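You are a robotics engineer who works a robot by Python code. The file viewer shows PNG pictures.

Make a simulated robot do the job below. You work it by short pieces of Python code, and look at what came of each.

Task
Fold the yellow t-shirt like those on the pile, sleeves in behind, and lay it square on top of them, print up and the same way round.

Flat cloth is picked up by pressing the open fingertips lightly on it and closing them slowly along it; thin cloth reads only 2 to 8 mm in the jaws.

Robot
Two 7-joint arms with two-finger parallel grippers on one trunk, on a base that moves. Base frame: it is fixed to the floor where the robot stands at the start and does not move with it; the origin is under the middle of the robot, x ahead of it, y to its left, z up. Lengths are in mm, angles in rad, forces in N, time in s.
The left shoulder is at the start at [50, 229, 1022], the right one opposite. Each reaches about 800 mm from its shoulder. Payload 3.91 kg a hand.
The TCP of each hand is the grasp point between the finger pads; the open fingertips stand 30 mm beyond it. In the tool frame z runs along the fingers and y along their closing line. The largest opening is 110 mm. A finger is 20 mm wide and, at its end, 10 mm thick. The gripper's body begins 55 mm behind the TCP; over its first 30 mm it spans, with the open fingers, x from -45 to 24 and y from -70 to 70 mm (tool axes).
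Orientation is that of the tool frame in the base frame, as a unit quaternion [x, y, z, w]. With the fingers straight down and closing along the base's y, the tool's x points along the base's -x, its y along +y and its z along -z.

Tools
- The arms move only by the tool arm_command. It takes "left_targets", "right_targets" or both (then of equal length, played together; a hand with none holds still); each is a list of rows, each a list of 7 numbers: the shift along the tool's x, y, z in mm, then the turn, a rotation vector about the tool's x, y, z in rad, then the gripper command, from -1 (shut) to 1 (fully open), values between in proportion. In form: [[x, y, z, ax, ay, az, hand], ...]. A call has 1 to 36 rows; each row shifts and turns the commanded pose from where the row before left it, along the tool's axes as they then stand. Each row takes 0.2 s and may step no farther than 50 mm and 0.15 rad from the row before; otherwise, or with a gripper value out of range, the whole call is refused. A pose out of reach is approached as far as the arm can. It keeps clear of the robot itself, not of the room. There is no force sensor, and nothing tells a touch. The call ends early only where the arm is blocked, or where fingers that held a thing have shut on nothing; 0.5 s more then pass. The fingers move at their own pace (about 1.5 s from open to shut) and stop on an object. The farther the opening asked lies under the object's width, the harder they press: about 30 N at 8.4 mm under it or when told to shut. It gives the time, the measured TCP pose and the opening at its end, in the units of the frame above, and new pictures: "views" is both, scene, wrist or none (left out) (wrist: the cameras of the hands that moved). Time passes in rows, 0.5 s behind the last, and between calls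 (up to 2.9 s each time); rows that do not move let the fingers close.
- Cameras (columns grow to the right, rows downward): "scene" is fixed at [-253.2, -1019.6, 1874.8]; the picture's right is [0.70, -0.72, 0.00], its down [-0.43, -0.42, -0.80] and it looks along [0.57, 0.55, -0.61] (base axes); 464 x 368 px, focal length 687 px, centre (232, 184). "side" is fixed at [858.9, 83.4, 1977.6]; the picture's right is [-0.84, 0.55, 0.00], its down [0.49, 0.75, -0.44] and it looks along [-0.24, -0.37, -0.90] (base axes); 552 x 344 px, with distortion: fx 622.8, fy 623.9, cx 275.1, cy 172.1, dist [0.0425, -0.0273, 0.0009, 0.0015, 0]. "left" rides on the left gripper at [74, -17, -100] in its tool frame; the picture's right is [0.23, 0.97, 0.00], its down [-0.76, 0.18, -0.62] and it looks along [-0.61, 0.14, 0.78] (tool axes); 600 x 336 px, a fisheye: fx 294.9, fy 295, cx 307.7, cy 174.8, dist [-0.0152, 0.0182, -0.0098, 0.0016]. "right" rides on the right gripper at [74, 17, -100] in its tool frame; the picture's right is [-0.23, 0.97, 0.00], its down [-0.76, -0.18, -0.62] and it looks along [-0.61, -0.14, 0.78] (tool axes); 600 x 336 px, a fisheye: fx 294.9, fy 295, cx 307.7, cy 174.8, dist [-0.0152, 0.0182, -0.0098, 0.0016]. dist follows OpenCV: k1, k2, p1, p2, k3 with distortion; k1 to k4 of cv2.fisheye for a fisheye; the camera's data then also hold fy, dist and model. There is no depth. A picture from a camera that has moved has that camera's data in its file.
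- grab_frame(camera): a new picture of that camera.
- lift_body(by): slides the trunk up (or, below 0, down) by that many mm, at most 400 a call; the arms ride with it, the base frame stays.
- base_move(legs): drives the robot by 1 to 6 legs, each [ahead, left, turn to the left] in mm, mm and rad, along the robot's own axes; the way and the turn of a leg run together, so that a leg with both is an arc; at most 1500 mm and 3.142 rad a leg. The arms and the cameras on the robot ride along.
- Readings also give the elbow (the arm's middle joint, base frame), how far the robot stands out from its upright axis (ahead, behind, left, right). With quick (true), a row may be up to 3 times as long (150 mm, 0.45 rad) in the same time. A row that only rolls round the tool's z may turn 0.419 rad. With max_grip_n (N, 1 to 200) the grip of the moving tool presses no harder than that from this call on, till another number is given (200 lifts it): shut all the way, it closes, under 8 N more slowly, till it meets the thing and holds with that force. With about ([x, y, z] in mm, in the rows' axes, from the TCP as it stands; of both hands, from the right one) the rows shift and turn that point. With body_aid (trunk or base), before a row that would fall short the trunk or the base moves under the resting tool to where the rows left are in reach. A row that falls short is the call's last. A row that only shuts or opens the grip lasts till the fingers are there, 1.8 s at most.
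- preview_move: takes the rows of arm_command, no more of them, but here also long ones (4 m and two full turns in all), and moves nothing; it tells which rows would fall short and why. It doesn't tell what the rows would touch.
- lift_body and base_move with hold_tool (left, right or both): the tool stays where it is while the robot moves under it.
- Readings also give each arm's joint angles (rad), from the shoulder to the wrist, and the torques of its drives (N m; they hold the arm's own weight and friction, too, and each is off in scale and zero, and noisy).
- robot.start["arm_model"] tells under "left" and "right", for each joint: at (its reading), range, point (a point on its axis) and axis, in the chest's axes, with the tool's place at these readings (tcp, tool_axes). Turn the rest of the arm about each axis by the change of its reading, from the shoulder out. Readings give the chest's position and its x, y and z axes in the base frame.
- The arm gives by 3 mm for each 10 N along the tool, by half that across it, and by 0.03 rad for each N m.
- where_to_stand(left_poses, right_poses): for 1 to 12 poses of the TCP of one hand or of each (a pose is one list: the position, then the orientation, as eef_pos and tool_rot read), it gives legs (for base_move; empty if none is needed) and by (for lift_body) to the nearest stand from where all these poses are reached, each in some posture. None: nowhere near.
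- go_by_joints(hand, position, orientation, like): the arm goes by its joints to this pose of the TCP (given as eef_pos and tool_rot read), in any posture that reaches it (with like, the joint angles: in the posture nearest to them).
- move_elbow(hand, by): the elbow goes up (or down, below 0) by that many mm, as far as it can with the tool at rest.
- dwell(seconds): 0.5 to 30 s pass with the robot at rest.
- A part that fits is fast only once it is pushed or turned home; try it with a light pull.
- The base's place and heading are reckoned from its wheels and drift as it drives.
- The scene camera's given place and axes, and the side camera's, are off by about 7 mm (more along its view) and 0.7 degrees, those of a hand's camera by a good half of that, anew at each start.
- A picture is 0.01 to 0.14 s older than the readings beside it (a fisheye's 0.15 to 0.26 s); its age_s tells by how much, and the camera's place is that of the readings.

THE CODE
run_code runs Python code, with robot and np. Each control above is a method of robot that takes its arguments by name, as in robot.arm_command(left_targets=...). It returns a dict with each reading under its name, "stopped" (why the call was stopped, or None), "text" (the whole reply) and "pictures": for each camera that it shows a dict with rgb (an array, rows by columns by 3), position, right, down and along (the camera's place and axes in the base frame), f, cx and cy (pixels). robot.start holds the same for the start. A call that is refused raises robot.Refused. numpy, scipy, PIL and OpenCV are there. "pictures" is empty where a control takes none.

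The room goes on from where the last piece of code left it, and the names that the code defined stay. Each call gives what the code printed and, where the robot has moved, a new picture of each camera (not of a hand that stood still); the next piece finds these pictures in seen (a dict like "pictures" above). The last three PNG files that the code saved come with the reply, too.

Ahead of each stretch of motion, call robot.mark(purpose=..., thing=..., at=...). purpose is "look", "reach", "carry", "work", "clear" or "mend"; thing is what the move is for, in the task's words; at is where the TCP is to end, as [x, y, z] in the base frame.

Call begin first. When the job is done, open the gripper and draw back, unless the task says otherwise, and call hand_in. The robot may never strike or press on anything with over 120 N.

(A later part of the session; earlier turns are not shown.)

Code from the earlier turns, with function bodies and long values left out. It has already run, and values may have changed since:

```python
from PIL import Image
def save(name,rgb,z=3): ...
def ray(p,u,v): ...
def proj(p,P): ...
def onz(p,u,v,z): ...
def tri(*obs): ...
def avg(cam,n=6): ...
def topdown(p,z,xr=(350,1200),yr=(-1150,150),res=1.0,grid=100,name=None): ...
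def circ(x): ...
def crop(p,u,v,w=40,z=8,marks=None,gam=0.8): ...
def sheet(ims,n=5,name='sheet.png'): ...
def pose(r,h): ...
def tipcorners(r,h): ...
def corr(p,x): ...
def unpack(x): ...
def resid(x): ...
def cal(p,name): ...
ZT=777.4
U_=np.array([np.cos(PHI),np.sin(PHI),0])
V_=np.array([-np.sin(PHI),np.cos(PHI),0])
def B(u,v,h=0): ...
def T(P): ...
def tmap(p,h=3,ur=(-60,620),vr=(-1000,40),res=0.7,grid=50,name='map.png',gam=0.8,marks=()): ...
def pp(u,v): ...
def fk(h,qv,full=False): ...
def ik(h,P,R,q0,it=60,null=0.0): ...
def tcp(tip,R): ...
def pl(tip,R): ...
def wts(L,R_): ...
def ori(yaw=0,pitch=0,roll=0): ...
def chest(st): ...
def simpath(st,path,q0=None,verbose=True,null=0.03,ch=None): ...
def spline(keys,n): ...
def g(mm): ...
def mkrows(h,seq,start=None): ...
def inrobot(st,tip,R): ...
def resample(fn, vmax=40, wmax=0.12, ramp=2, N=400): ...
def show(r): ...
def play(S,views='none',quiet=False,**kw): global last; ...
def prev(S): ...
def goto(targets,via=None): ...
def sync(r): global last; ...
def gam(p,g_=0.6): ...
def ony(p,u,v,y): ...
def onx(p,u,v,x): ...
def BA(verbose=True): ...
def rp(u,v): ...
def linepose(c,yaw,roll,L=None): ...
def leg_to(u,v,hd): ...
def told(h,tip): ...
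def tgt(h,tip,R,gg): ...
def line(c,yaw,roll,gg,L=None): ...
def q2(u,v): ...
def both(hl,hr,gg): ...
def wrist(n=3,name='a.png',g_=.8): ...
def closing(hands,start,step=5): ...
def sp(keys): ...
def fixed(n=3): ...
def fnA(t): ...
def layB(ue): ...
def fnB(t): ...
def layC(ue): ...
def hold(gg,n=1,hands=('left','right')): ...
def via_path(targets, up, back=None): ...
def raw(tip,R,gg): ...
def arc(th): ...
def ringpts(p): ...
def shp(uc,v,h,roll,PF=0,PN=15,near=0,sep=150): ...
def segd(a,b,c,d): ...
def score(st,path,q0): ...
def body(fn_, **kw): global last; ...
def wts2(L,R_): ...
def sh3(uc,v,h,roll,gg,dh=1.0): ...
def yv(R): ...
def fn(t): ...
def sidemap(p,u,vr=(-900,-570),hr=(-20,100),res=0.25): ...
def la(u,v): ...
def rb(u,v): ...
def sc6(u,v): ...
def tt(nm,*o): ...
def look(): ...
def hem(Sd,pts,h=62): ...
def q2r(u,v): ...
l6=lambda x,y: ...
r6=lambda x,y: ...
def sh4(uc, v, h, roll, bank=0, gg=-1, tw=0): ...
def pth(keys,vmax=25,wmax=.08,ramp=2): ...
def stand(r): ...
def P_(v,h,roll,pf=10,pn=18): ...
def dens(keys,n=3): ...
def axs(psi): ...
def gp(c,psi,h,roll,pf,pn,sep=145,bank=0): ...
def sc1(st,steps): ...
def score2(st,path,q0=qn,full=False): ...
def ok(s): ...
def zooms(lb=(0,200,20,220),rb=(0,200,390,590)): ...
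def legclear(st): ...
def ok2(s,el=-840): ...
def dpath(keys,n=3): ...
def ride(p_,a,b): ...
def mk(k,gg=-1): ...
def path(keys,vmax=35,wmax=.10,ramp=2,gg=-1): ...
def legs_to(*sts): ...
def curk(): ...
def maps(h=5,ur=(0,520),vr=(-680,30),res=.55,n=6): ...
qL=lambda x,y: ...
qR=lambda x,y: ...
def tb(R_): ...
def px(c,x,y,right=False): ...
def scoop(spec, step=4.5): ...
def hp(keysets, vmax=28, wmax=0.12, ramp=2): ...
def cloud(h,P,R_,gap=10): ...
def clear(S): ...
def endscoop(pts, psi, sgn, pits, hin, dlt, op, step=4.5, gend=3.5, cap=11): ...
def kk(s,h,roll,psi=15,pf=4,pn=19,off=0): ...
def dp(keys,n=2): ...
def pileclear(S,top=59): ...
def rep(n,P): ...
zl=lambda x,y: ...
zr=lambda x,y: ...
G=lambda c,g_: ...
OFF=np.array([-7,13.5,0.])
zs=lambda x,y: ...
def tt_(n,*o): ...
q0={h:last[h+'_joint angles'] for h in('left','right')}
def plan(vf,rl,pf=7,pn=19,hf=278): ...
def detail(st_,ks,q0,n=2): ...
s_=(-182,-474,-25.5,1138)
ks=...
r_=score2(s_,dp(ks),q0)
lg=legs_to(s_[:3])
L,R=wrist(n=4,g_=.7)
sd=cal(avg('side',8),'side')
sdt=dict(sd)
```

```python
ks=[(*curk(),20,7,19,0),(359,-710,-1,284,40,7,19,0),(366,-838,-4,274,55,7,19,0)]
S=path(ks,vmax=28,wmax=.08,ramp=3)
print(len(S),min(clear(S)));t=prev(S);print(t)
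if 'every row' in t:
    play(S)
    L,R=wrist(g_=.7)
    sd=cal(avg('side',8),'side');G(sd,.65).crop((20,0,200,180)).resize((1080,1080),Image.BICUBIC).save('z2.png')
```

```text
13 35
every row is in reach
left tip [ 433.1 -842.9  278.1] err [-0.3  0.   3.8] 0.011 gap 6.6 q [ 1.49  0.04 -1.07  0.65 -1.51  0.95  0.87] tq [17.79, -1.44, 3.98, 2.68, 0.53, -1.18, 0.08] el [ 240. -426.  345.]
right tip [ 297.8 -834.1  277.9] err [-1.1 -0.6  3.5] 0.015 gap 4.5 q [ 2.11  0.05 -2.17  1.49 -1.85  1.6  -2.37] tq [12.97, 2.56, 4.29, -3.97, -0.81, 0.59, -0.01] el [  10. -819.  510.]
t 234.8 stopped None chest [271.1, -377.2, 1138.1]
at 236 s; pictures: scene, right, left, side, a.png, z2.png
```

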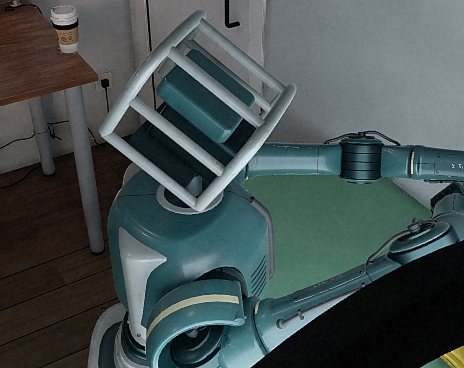

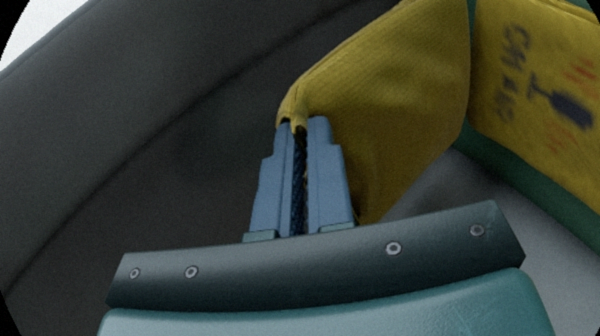

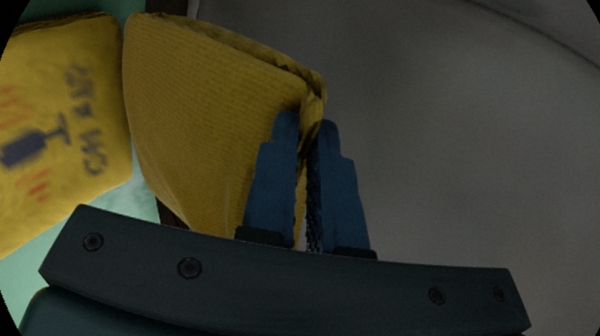

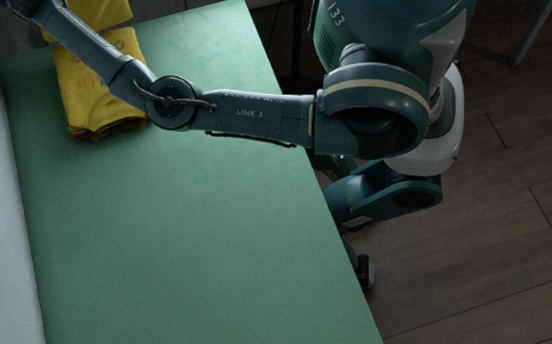

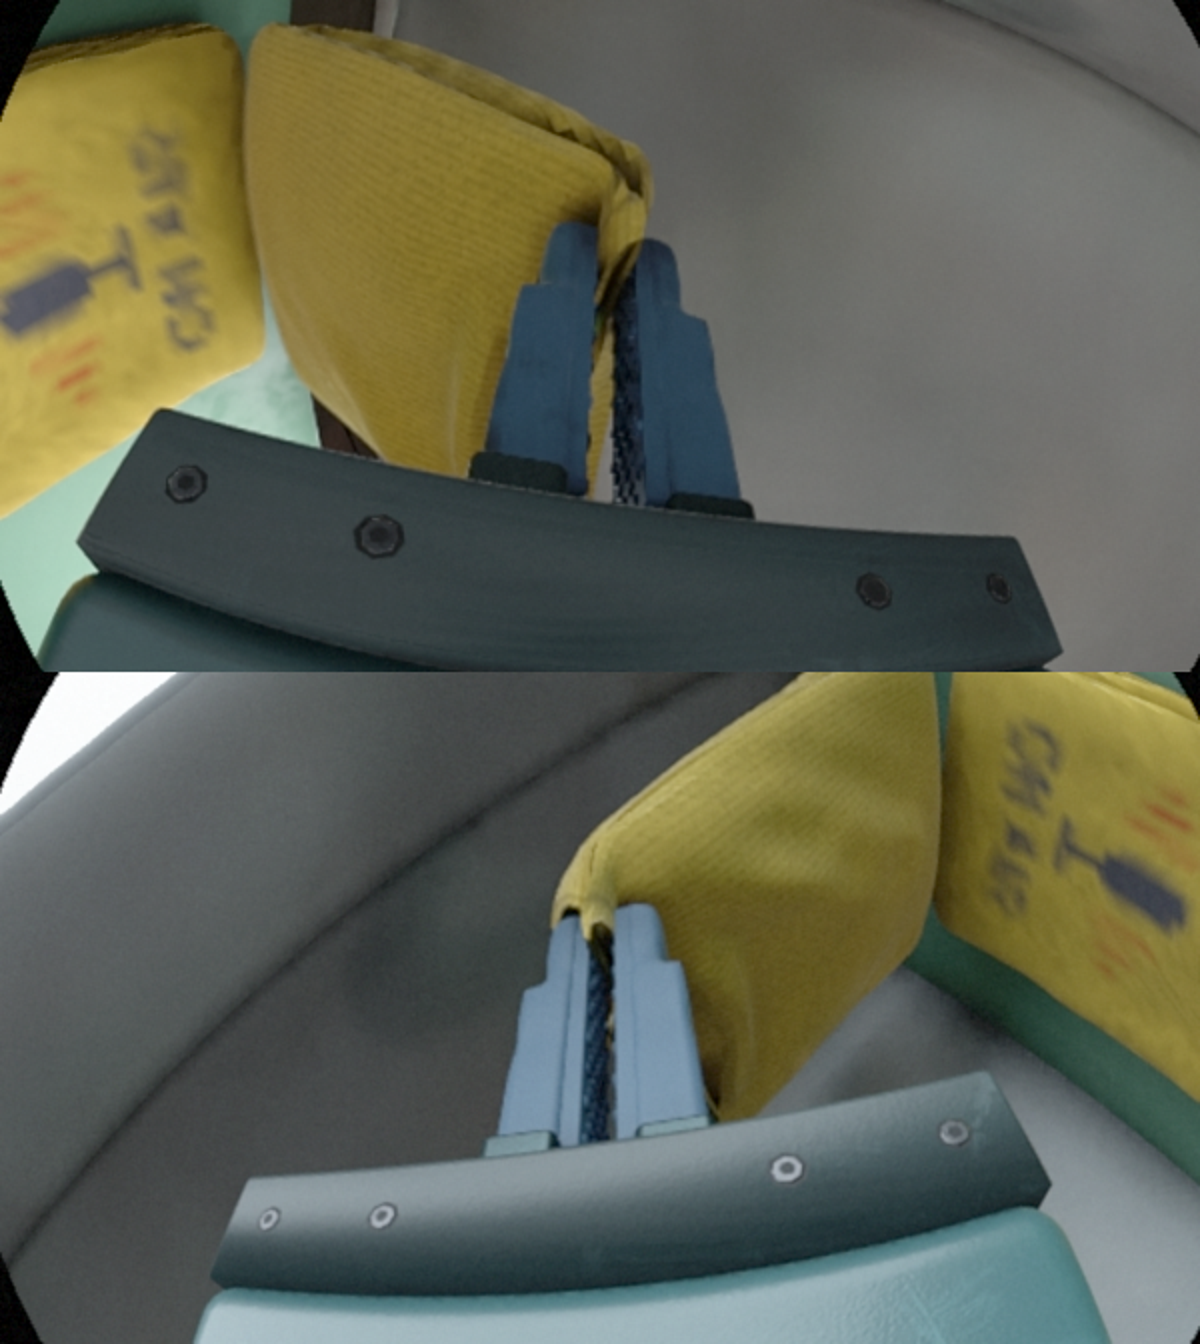

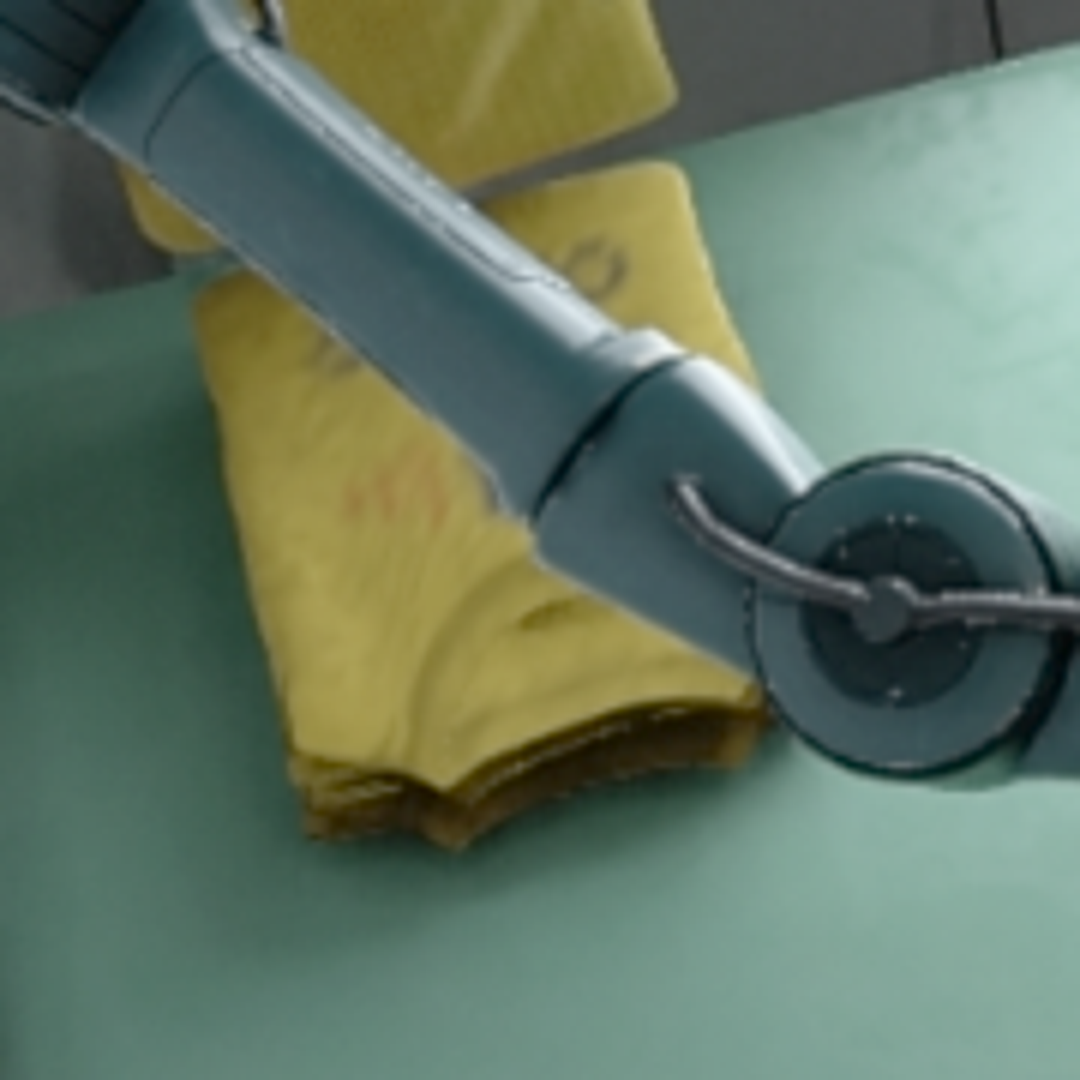

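```python
L,R=wrist(n=5,g_=.7)
sd=cal(avg('side',8),'side');G(sd,.65).crop((20,0,200,180)).resize((1080,1080),Image.BICUBIC).save('z2.png')
sdt=dict(sd);sdt['position']=np.array(sd['position'])+OFF[0]*U_+OFF[1]*V_
zs=lambda x,y:(sdt,20+(x+.5)/6-.5,0+(y+.5)/6-.5)
tt_('far bottom',px(L,260,30),zs(160,245),px(R,915,950,1))
tt_('far bottom LR',px(L,260,30),px(R,915,950,1))
tt_('near bottom',px(L,305,388),zs(678,103))
tt_('pile far',px(L,235,42),zs(198,295),px(R,940,920,1))
tt_('pile near',px(L,262,355),zs(680,168))
tt_('mic',px(L,48,298),px(R,1140,893,1))
```

```text
far bottom [ 465.8 -840.3   92.4] [4.5, 3.6, 2.8]
far bottom LR [ 467.9 -841.    92.9] [3.1, 3.1]
near bottom [ 267.5 -857.5   82.6] [4.6, 4.6]
pile far [ 460.3 -839.    64.4] [4.8, 3.5, 2.7]
pile near [ 275.2 -850.8   49.6] [0.7, 0.7]
mic [ 368.2 -734.6   62.9] [1.7, 1.7]
at 236 s; pictures: a.png, z2.png
```

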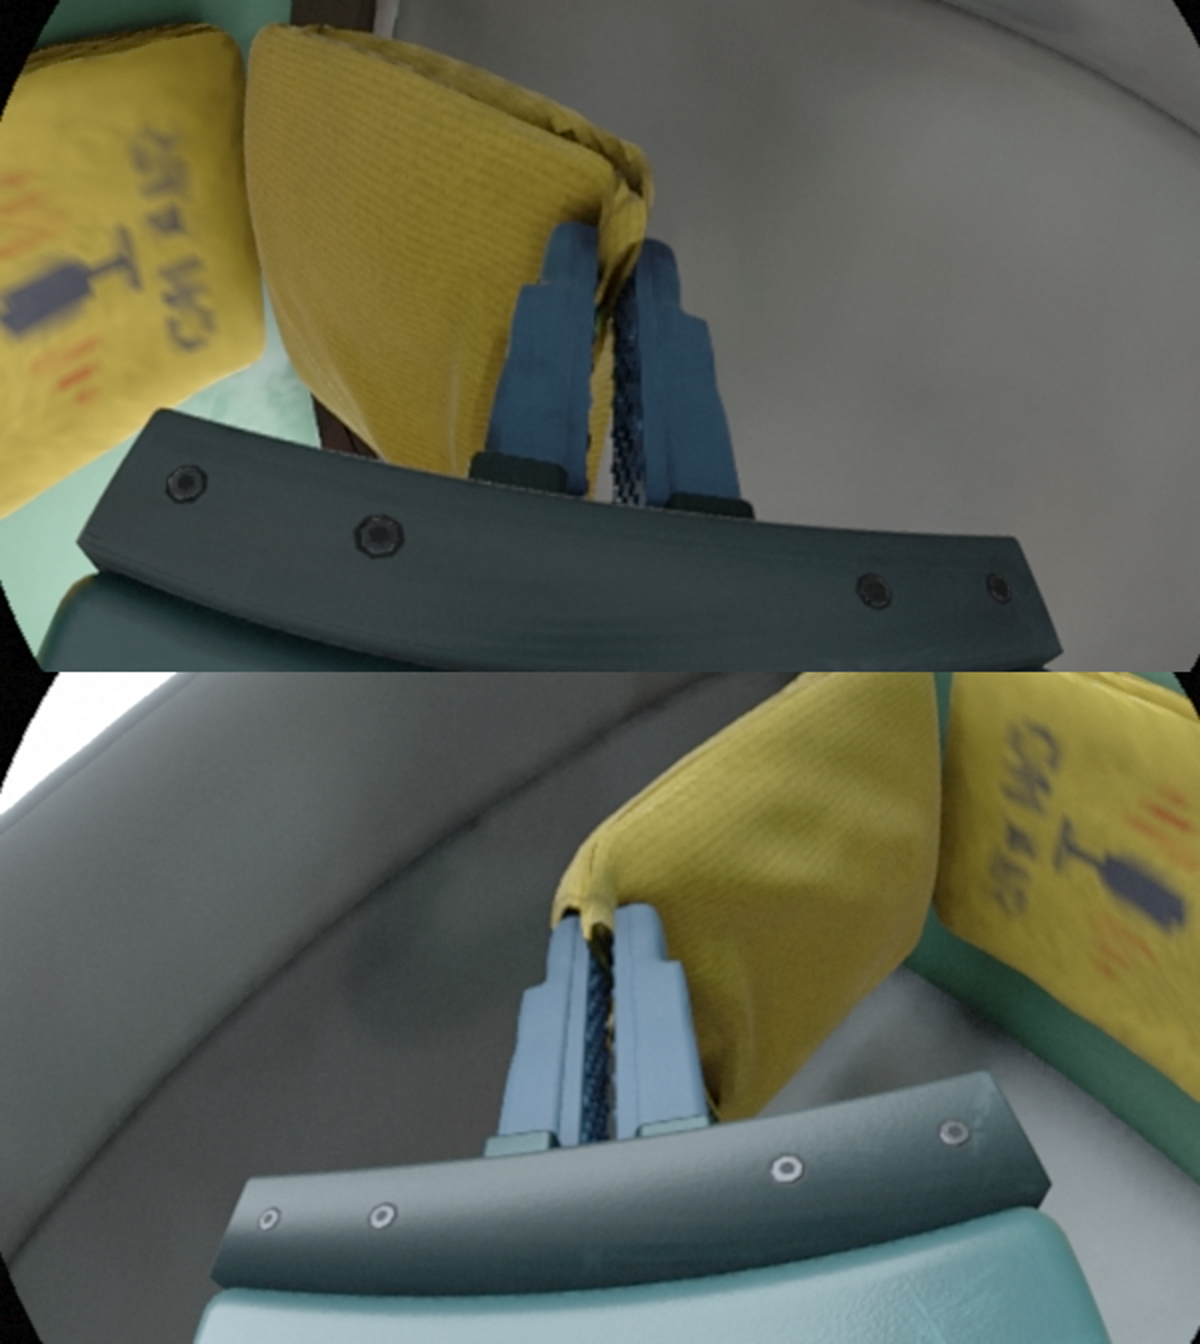

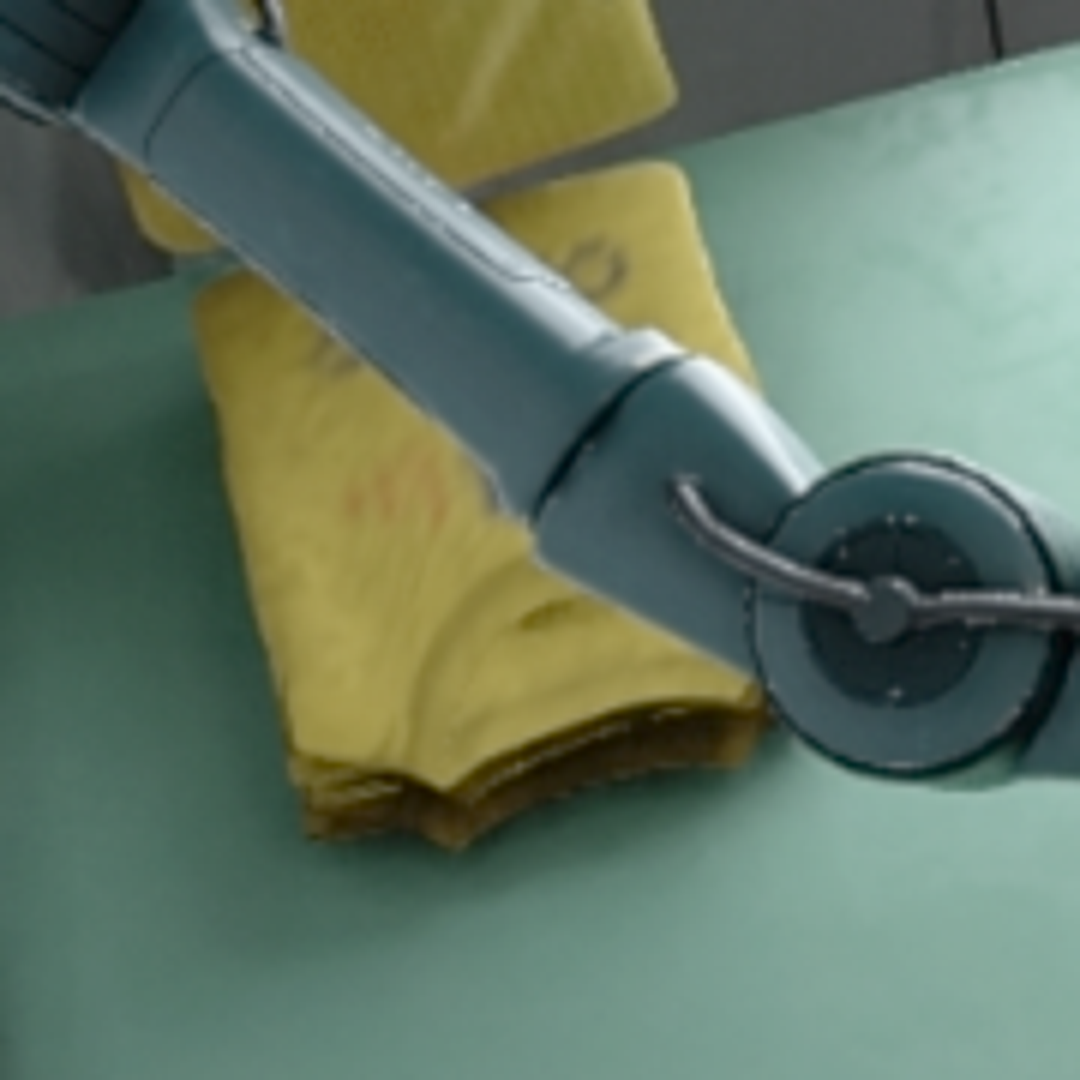

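```python
from scipy.optimize import minimize
def elast(H,roll,lb,L=200,n=25,th0=None):
    ds=L/n;r0=np.radians(roll)
    def E(th):
        z=H-np.cumsum(np.cos(th))*ds
        k=np.diff(np.r_[r0,th]);w=np.ones(n);w[0]=.6
        return (.5*lb**3*(w*k**2).sum()/ds+z.sum()*ds+30*(np.minimum(z,0)**2).sum())/1000
    th=minimize(E,np.linspace(.3,1.4,n) if th0 is None else th0,method='L-BFGS-B').x
    return np.sin(th).sum()*ds,th
for lb in (45,60,75):
    print(lb,[(H,round(elast(H,55,lb)[0])) for H in (195,185,175,160,140,120,100,80,60,40,20)])
```

```text
45 [(195, 33), (185, 64), (175, 80), (160, 97), (140, 113), (120, 131), (100, 149), (80, 165), (60, 178), (40, 188), (20, 196)]
60 [(195, 30), (185, 70), (175, 92), (160, 113), (140, 132), (120, 146), (100, 159), (80, 171), (60, 182), (40, 190), (20, 196)]
75 [(195, 49), (185, 69), (175, 93), (160, 117), (140, 139), (120, 155), (100, 166), (80, 175), (60, 184), (40, 191), (20, 196)]
at 236 s; pictures: none, as the robot has not moved
```

```python
ks=[(*curk(),55,7,19,0),(367,-835,-5,251,55,7,19,0),(367,-812,-4,241,55,7,19,0),(367,-778,-2.5,231,55,7,19,0),(366,-742,-1,213,55,7,19,0),(365,-712,0,182,55,7,19,0)]
S=path(ks,vmax=16,wmax=.08,ramp=2)
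print(len(S),min(clear(S)));t=prev(S);print(t)
def side_(n=8,box=(20,0,200,180)):
    global sd,sdt
    sd=cal(avg('side',n),'side');G(sd,.65).crop(box).resize((1080,1080),Image.BICUBIC).save('z2.png')
    sdt=dict(sd);sdt['position']=np.array(sd['position'])+OFF[0]*U_+OFF[1]*V_
if 'every row' in t:
    play(S)
    L,R=wrist(g_=.7);side_()
```

```text
13 35
every row is in reach
left tip [ 432.6 -712.6  185. ] err [-0.1 -0.5  2.7] 0.012 gap 6.6 q [ 1.2   0.53 -1.12  1.31 -1.6   0.8   1.07] tq [15.23, -1.26, 6.5, 1.25, 0.54, -1.14, -0.06] el [ 258. -273.  269.]
right tip [ 297.7 -713.4  184.6] err [ 0.2 -1.3  2.4] 0.011 gap 4.5 q [ 1.92 -0.24 -2.16  1.4  -1.85  1.66 -2.16] tq [12.38, 3.21, 3.9, -3.17, -0.69, 0.64, 0.01] el [  58. -742.  453.]
t 238.7 stopped None chest [271.0, -377.2, 1138.1]
at 242 s; pictures: scene, right, left, side, a.png, z2.png
```

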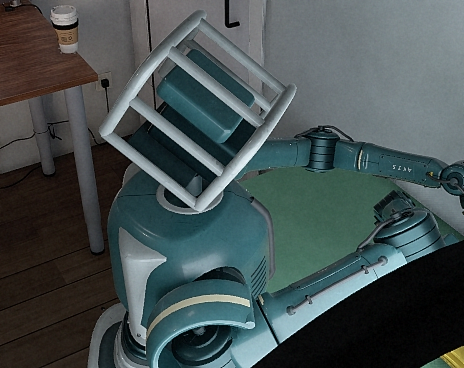

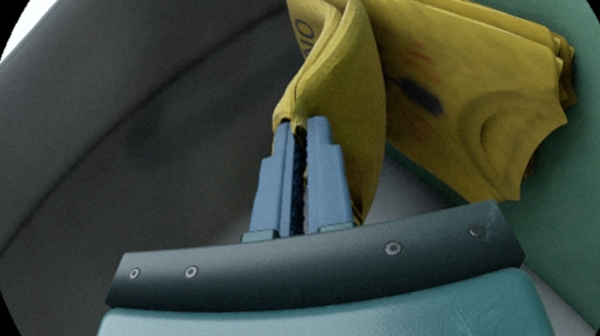

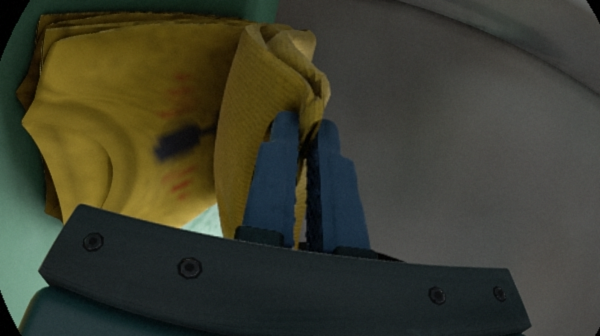

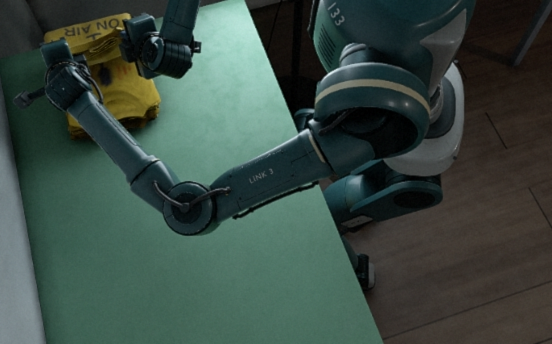

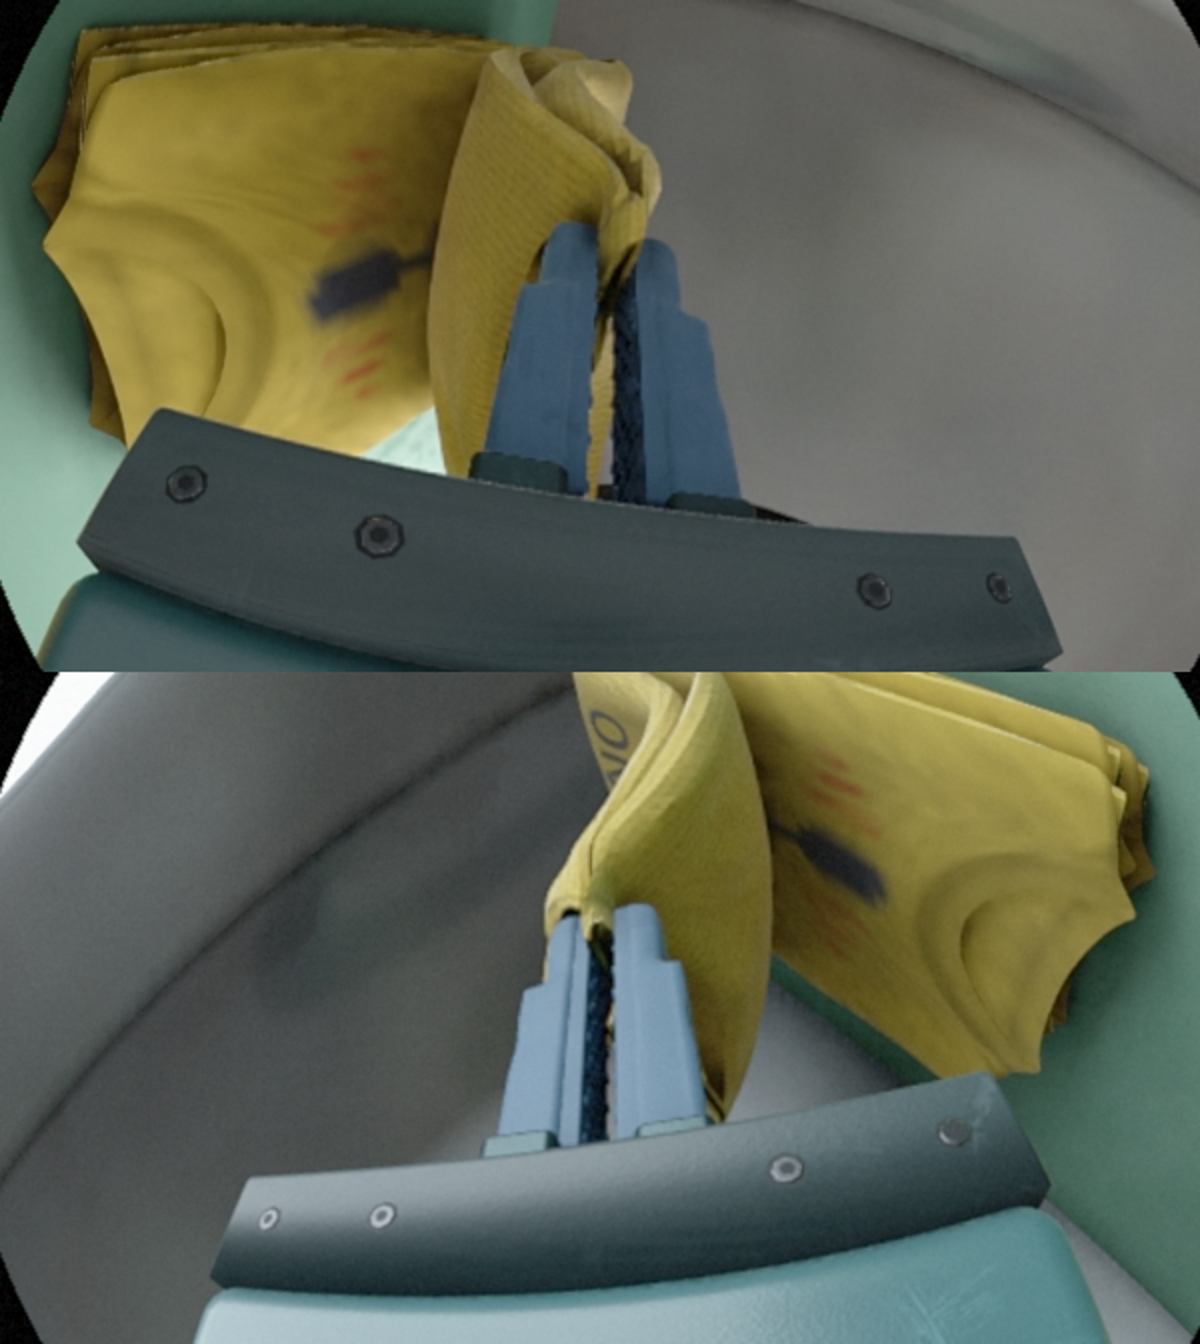

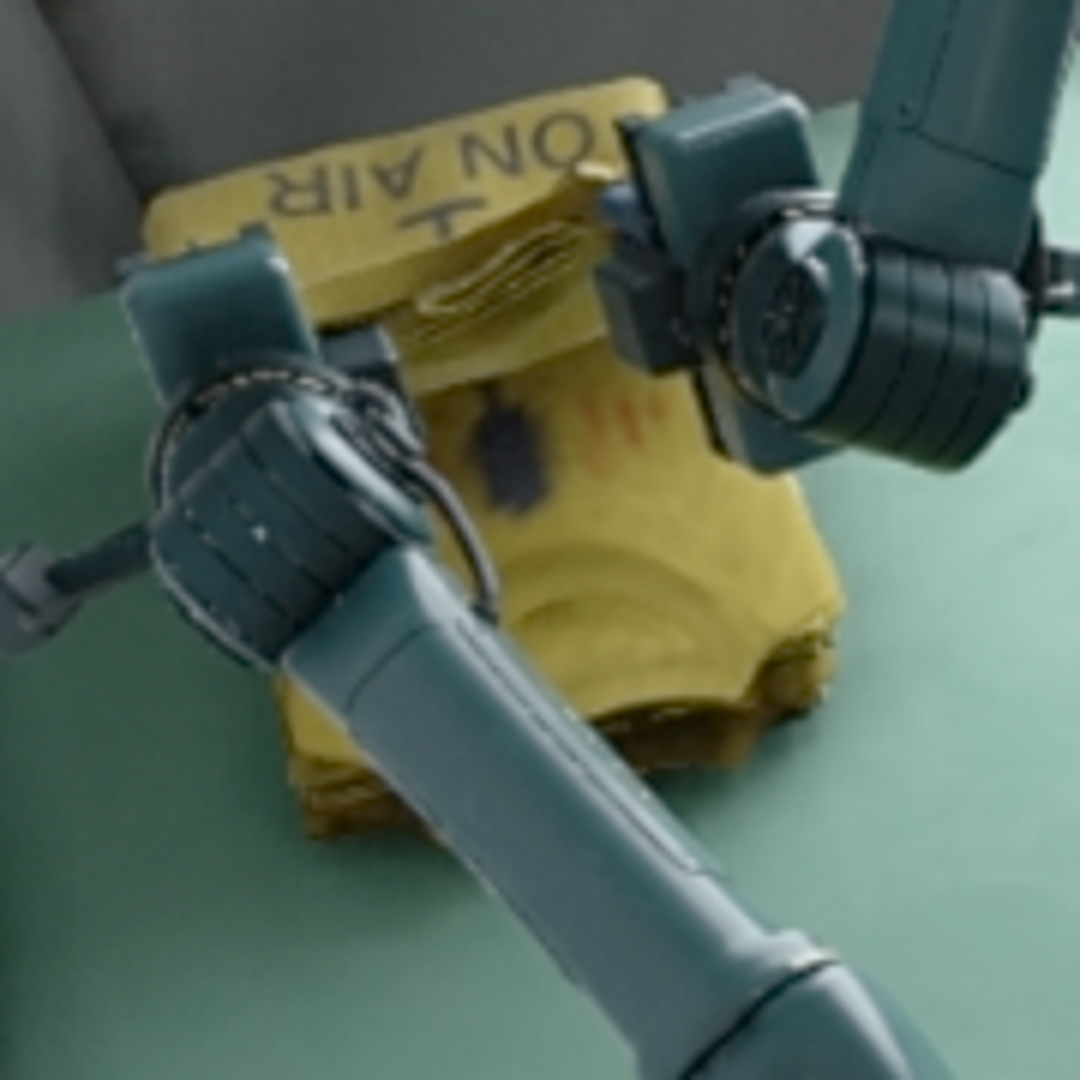

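```python
tt_('far end',px(L,628,64),zs(152,203))
for h_ in (65,75,85): print(h_,T(onz(*zs(152,203),ZT+h_)).round(),T(onz(*zs(660,82),ZT+h_)).round(),T(onz(*zs(405,135),ZT+h_)).round(),'stem',T(onz(*zs(443,212),ZT+h_)).round())
print('pile',T(onz(*zs(198,295),ZT+55)).round(),T(onz(*zs(680,168),ZT+55)).round())
tt_('pile far neck tip',px(L,43,245),px(R,1038,1070,1))
tt_('mic',px(L,355,285),px(R,842,865,1),zs(512,457))
for n,o in [('near tip R',px(R,1135,915,1)),('near sh R',px(R,1108,775,1)),('far sh L',px(L,108,82)),('far tip L',px(L,43,245)),('near tip S',zs(740,703)),('near sh S',zs(843,610))]:
    print(n,T(onz(*o,ZT+52)).round(1))
```

```text
far end [ 466.5 -867.    84.5] [3.3, 3.3]
65 [ 467. -882.   65.] [ 273. -879.   65.] [ 371. -885.   65.] stem [ 364. -844.   65.]
75 [ 465. -873.   75.] [ 273. -870.   75.] [ 370. -876.   75.] stem [ 363. -835.   75.]
85 [ 463. -864.   85.] [ 273. -861.   85.] [ 369. -867.   85.] stem [ 362. -827.   85.]
pile [ 460. -843.   55.] [ 275. -845.   55.]
pile far neck tip [ 415.9 -608.    52.7] [2.1, 2.1]
mic [ 366.  -729.5   60.5] [3.0, 3.0, 3.2]
near tip R [ 312.8 -609.1   52. ]
near sh R [ 273.1 -636.3   52. ]
far sh L [ 460.2 -636.4   52. ]
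far tip L [ 415.8 -610.2   52. ]
near tip S [ 308.  -607.2   52. ]
near sh S [ 263.9 -633.7   52. ]
at 242 s; pictures: none, as the robot has not moved
```

```python
ks=[(*curk(),55,7,19,0),(364,-678,.5,146,55,7,19,0),(363,-657,1,115,54,7,19,0),(363,-650,1,98,52,7,19,0)]
S=path(ks,vmax=16,wmax=.08,ramp=2)
print(len(S),min(clear(S)),pileclear(S));t=prev(S);print(t)
if 'every row' in t:
    play(S)
    L,R=wrist(g_=.7);side_()
```

```text
9 35 [102, 95, 85, 73, 62, 49, 36, 27, 22]
every row is in reach
left tip [ 431.  -650.8  100.2] err [ 0.4 -1.8  2. ] 0.012 gap 6.6 q [ 1.04  0.67 -1.13  1.39 -1.59  0.72  0.97] tq [14.3, 0.19, 6.46, 2.22, 0.49, -1.01, 0.0] el [ 240. -223.  237.]
right tip [ 296.8 -653.9  101. ] err [ 1.1 -2.6  2.7] 0.013 gap 4.5 q [ 1.64 -0.36 -2.11  1.24 -2.03  1.71 -2.11] tq [11.29, 0.77, 4.23, -2.57, -0.51, 0.64, -0.01] el [  75. -712.  368.]
t 244.6 stopped None chest [270.8, -377.3, 1134.8]
at 245 s; pictures: scene, right, left, side, a.png, z2.png
```

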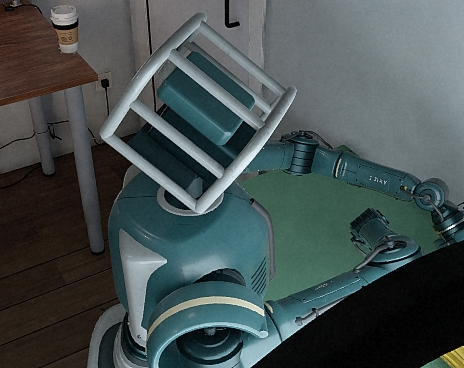

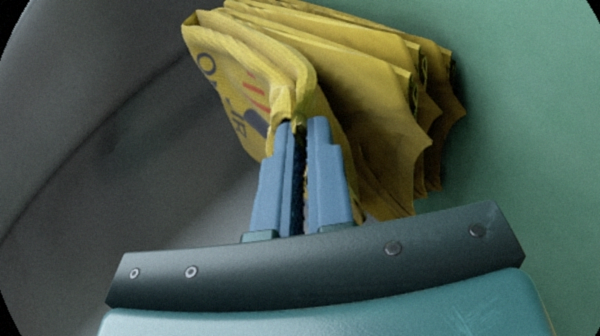

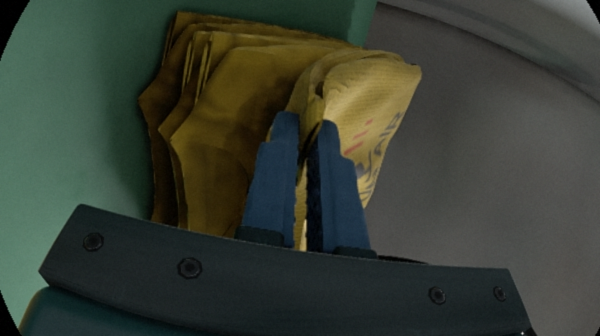

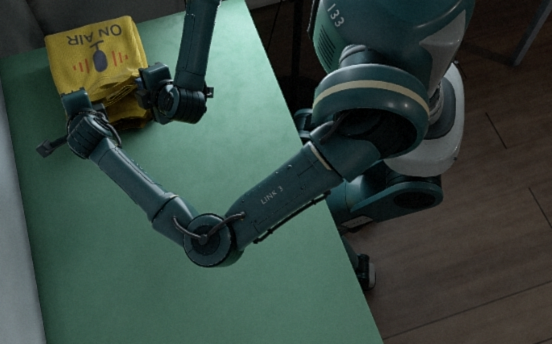

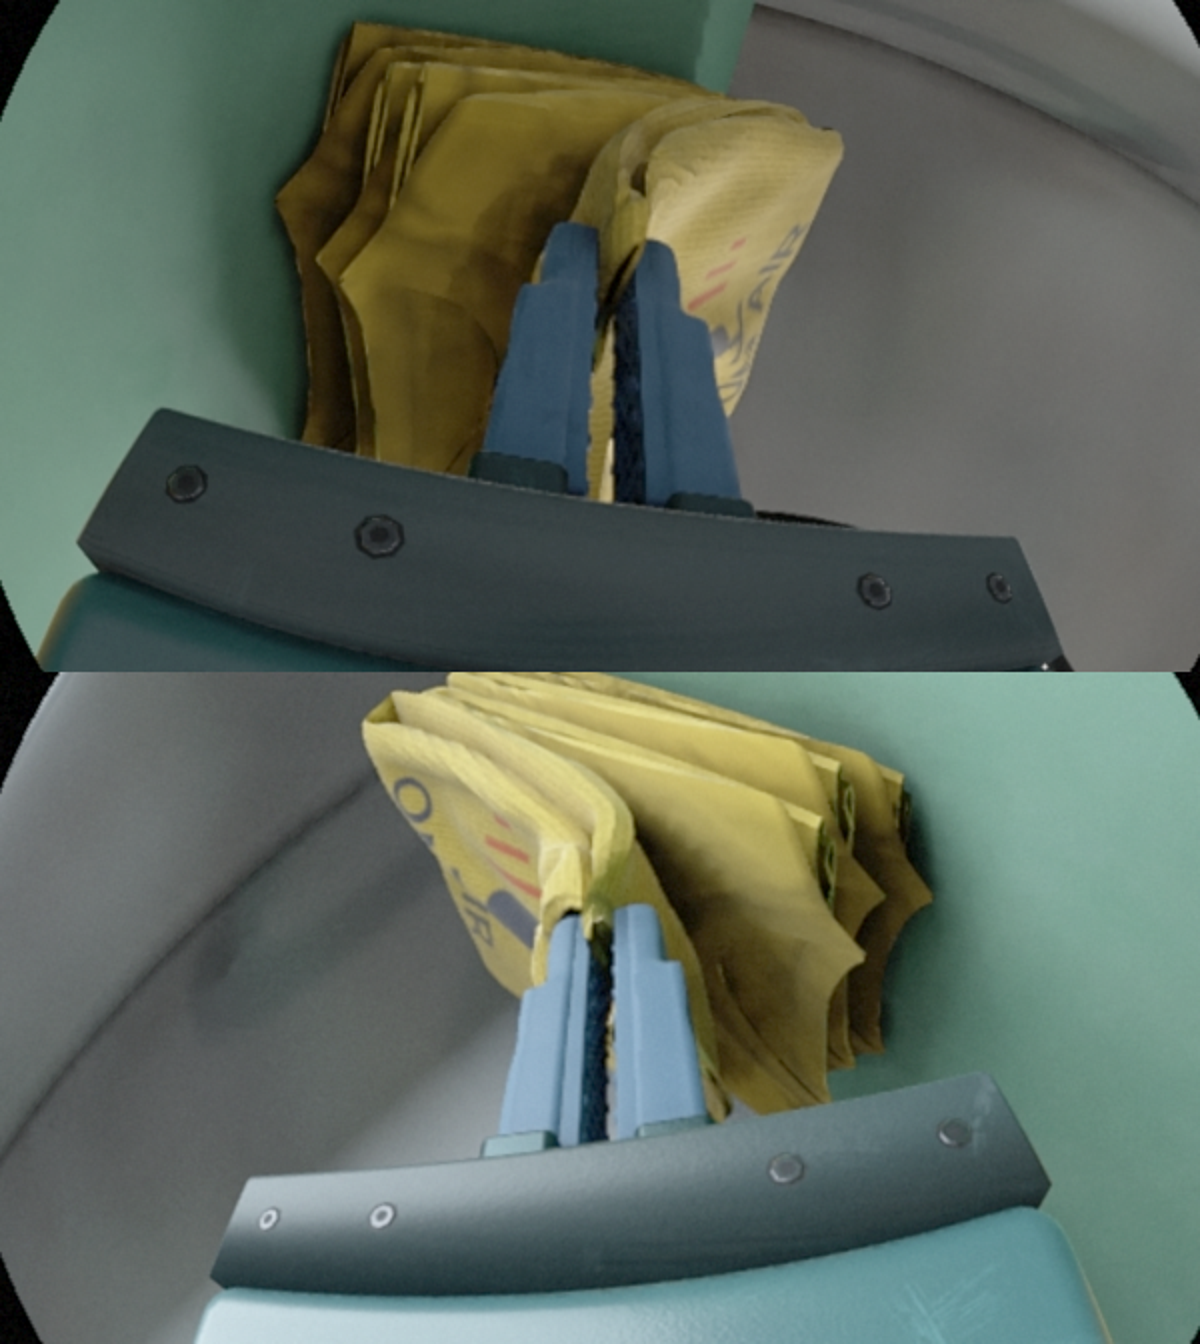

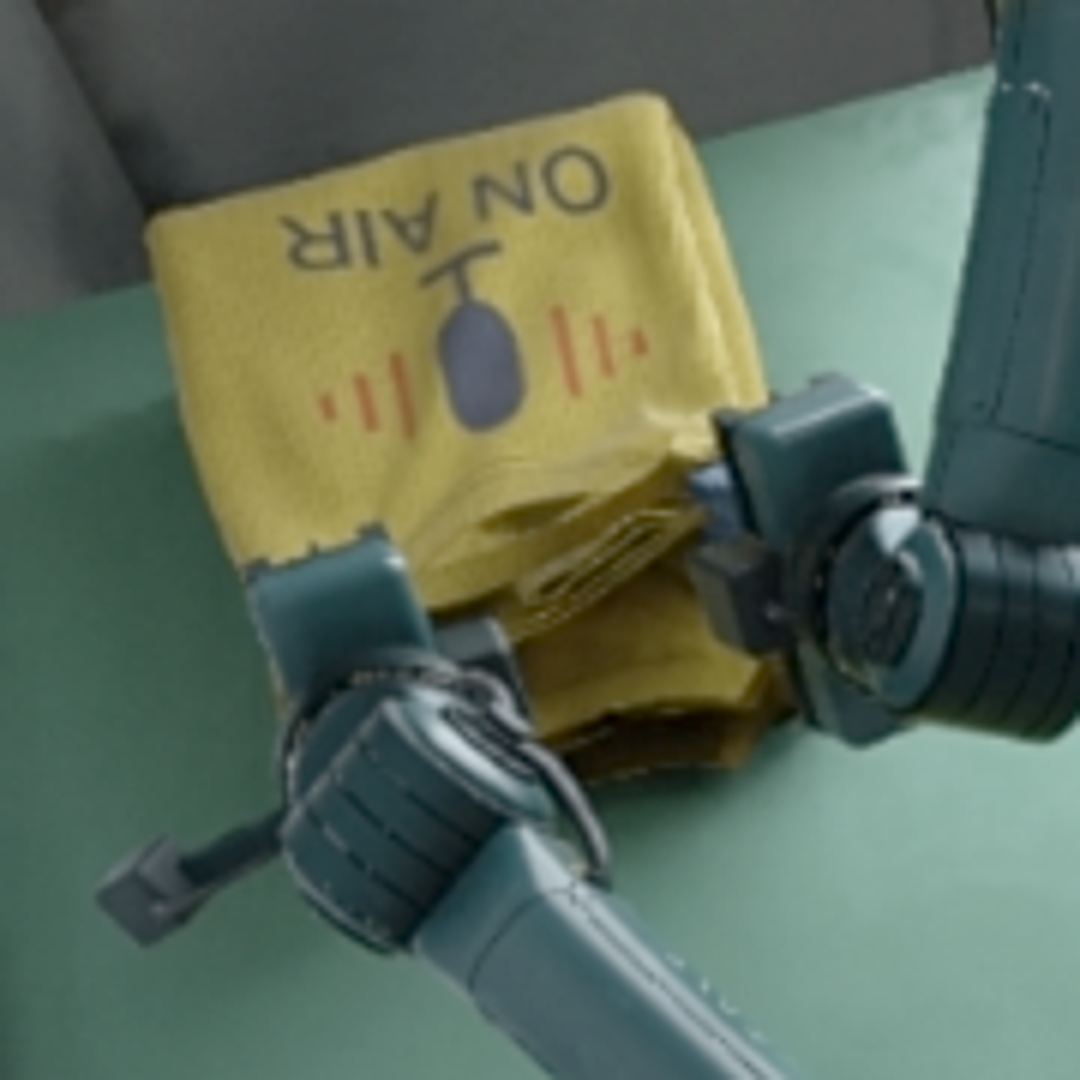

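```python
tt_('far end',px(L,835,132),zs(150,220))
tt_('near end top',px(R,363,725,1),zs(655,97))
tt_('near end LS',px(L,730,415),zs(655,97),px(R,363,725,1))
tt_('O',px(R,412,800,1),zs(575,180))
tt_('R',px(L,790,243),zs(313,243),px(R,483,935,1))
tt_('red dot far',px(L,738,245),zs(327,407))
tt_('red dot near',px(R,500,820,1),zs(640,345))
tt_('near sh corner',px(R,545,915,1),zs(680,452))
for h_ in (75,85): print(h_,T(onz(*zs(150,220),ZT+h_)).round(),T(onz(*zs(660,97),ZT+h_)).round(),'mic',T(onz(*zs(482,365),ZT+h_)).round(),'stem',T(onz(*zs(460,263),ZT+h_)).round(),'front collar',T(onz(*zs(535,497),ZT+h_)).round())
for h_ in (95,105): print(h_,'back collar',T(onz(*zs(560,548),ZT+h_)).round(),'hem',T(onz(*zs(600,600),ZT+h_)).round())
tmap(sdt,h=82,ur=(240,500),vr=(-900,-570),res=.3,grid=20,name='m.png',gam=.65);
```

```text
far end [ 466.  -850.3   93. ] [2.0, 2.0]
near end top [ 280.2 -847.4   89.9] [4.6, 4.6]
near end LS [ 282.  -850.6   91.1] [5.2, 5.8, 5.0]
O [ 315.6 -814.7   94. ] [4.0, 4.0]
R [ 411.4 -810.3   99.6] [1.0, 4.7, 4.9]
red dot far [ 418.4 -744.8   97. ] [1.3, 1.3]
red dot near [ 308.  -744.2   83.1] [2.3, 2.3]
near sh corner [ 302.1 -681.   103.8] [0.5, 0.5]
75 [ 467. -866.   75.] [ 275. -863.   75.] mic [ 364. -762.   75.] stem [ 362. -810.   75.] front collar [ 357. -699.   75.]
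85 [ 465. -857.   85.] [ 275. -854.   85.] mic [ 363. -754.   85.] stem [ 361. -802.   85.] front collar [ 356. -692.   85.]
95 back collar [ 351. -661.   95.] hem [ 343. -635.   95.]
105 back collar [ 351. -653.  105.] hem [ 342. -628.  105.]
at 245 s; pictures: m.png
```

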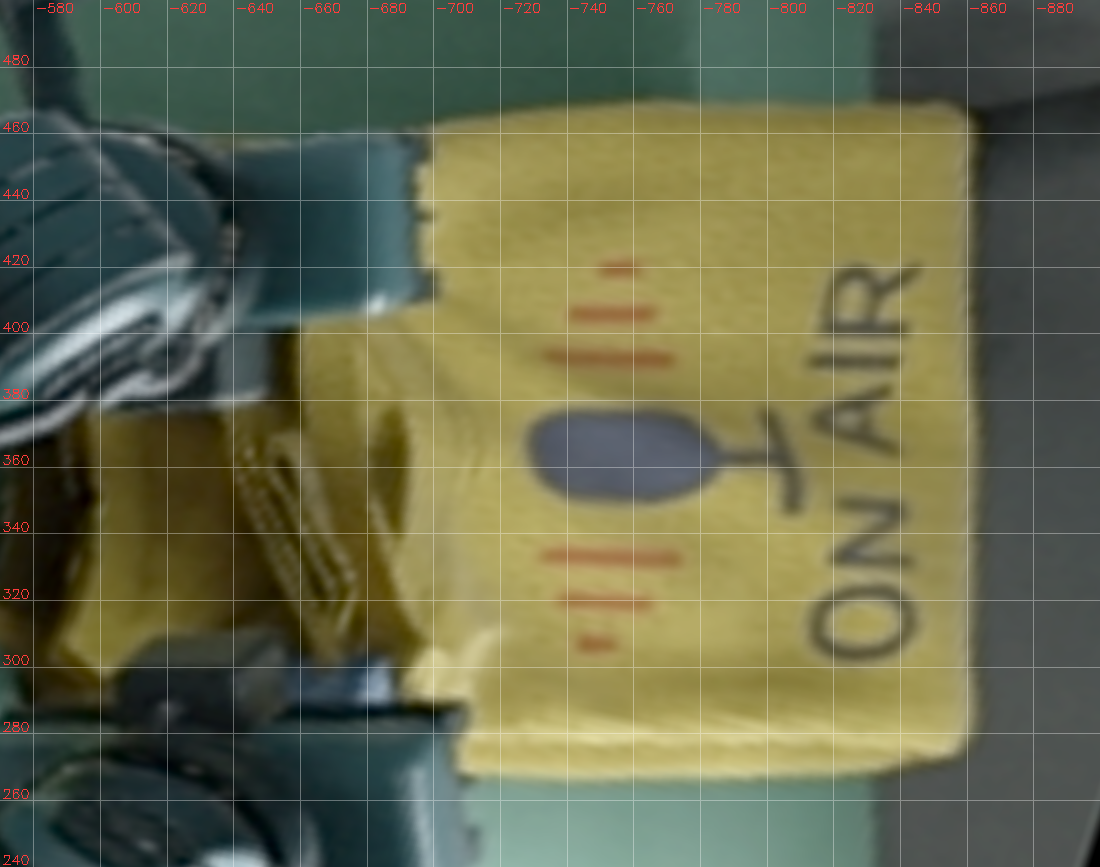

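```python
ks=[(*curk(),52,7,19,0),(364,-642,1.5,90,52,7,19,0),(364,-637,2,80,52,7,19,0)]
S=path(ks,vmax=8,wmax=.08,ramp=1)
print(len(S),min(clear(S)),pileclear(S,top=54));t=prev(S);print(t)
if 'every row' in t and min(pileclear(S,top=54))>4:
    robot.mark(purpose='carry',thing='yellow t-shirt',at=list(map(float,(S[-1]['left'][0]+S[-1]['right'][0])/2)))
    play(S)
    L,R=wrist(g_=.7);side_();tmap(sdt,h=88,ur=(240,500),vr=(-900,-570),res=.3,grid=20,name='m.png',gam=.65)
```

```text
4 35 [25, 19, 13, 9]
every row is in reach
left tip [ 431.5 -636.8   82.1] err [-0.  -1.9  1.8] 0.014 gap 6.6 q [ 0.99  0.7  -1.13  1.4  -1.59  0.68  0.94] tq [14.11, 0.72, 5.83, 1.54, 0.35, -0.73, 0.0] el [ 234. -213.  232.]
right tip [ 297.8 -641.7   82.7] err [ 1.1 -2.2  2.4] 0.013 gap 4.5 q [ 1.55 -0.38 -2.09  1.18 -2.12  1.73 -2.13] tq [11.5, 0.72, 4.36, -1.66, -0.61, 0.57, 0.01] el [  75. -705.  344.]
t 245.8 stopped None chest [270.8, -377.5, 1138.8]
at 246 s; pictures: scene, right, left, side, a.png, z2.png, m.png
```

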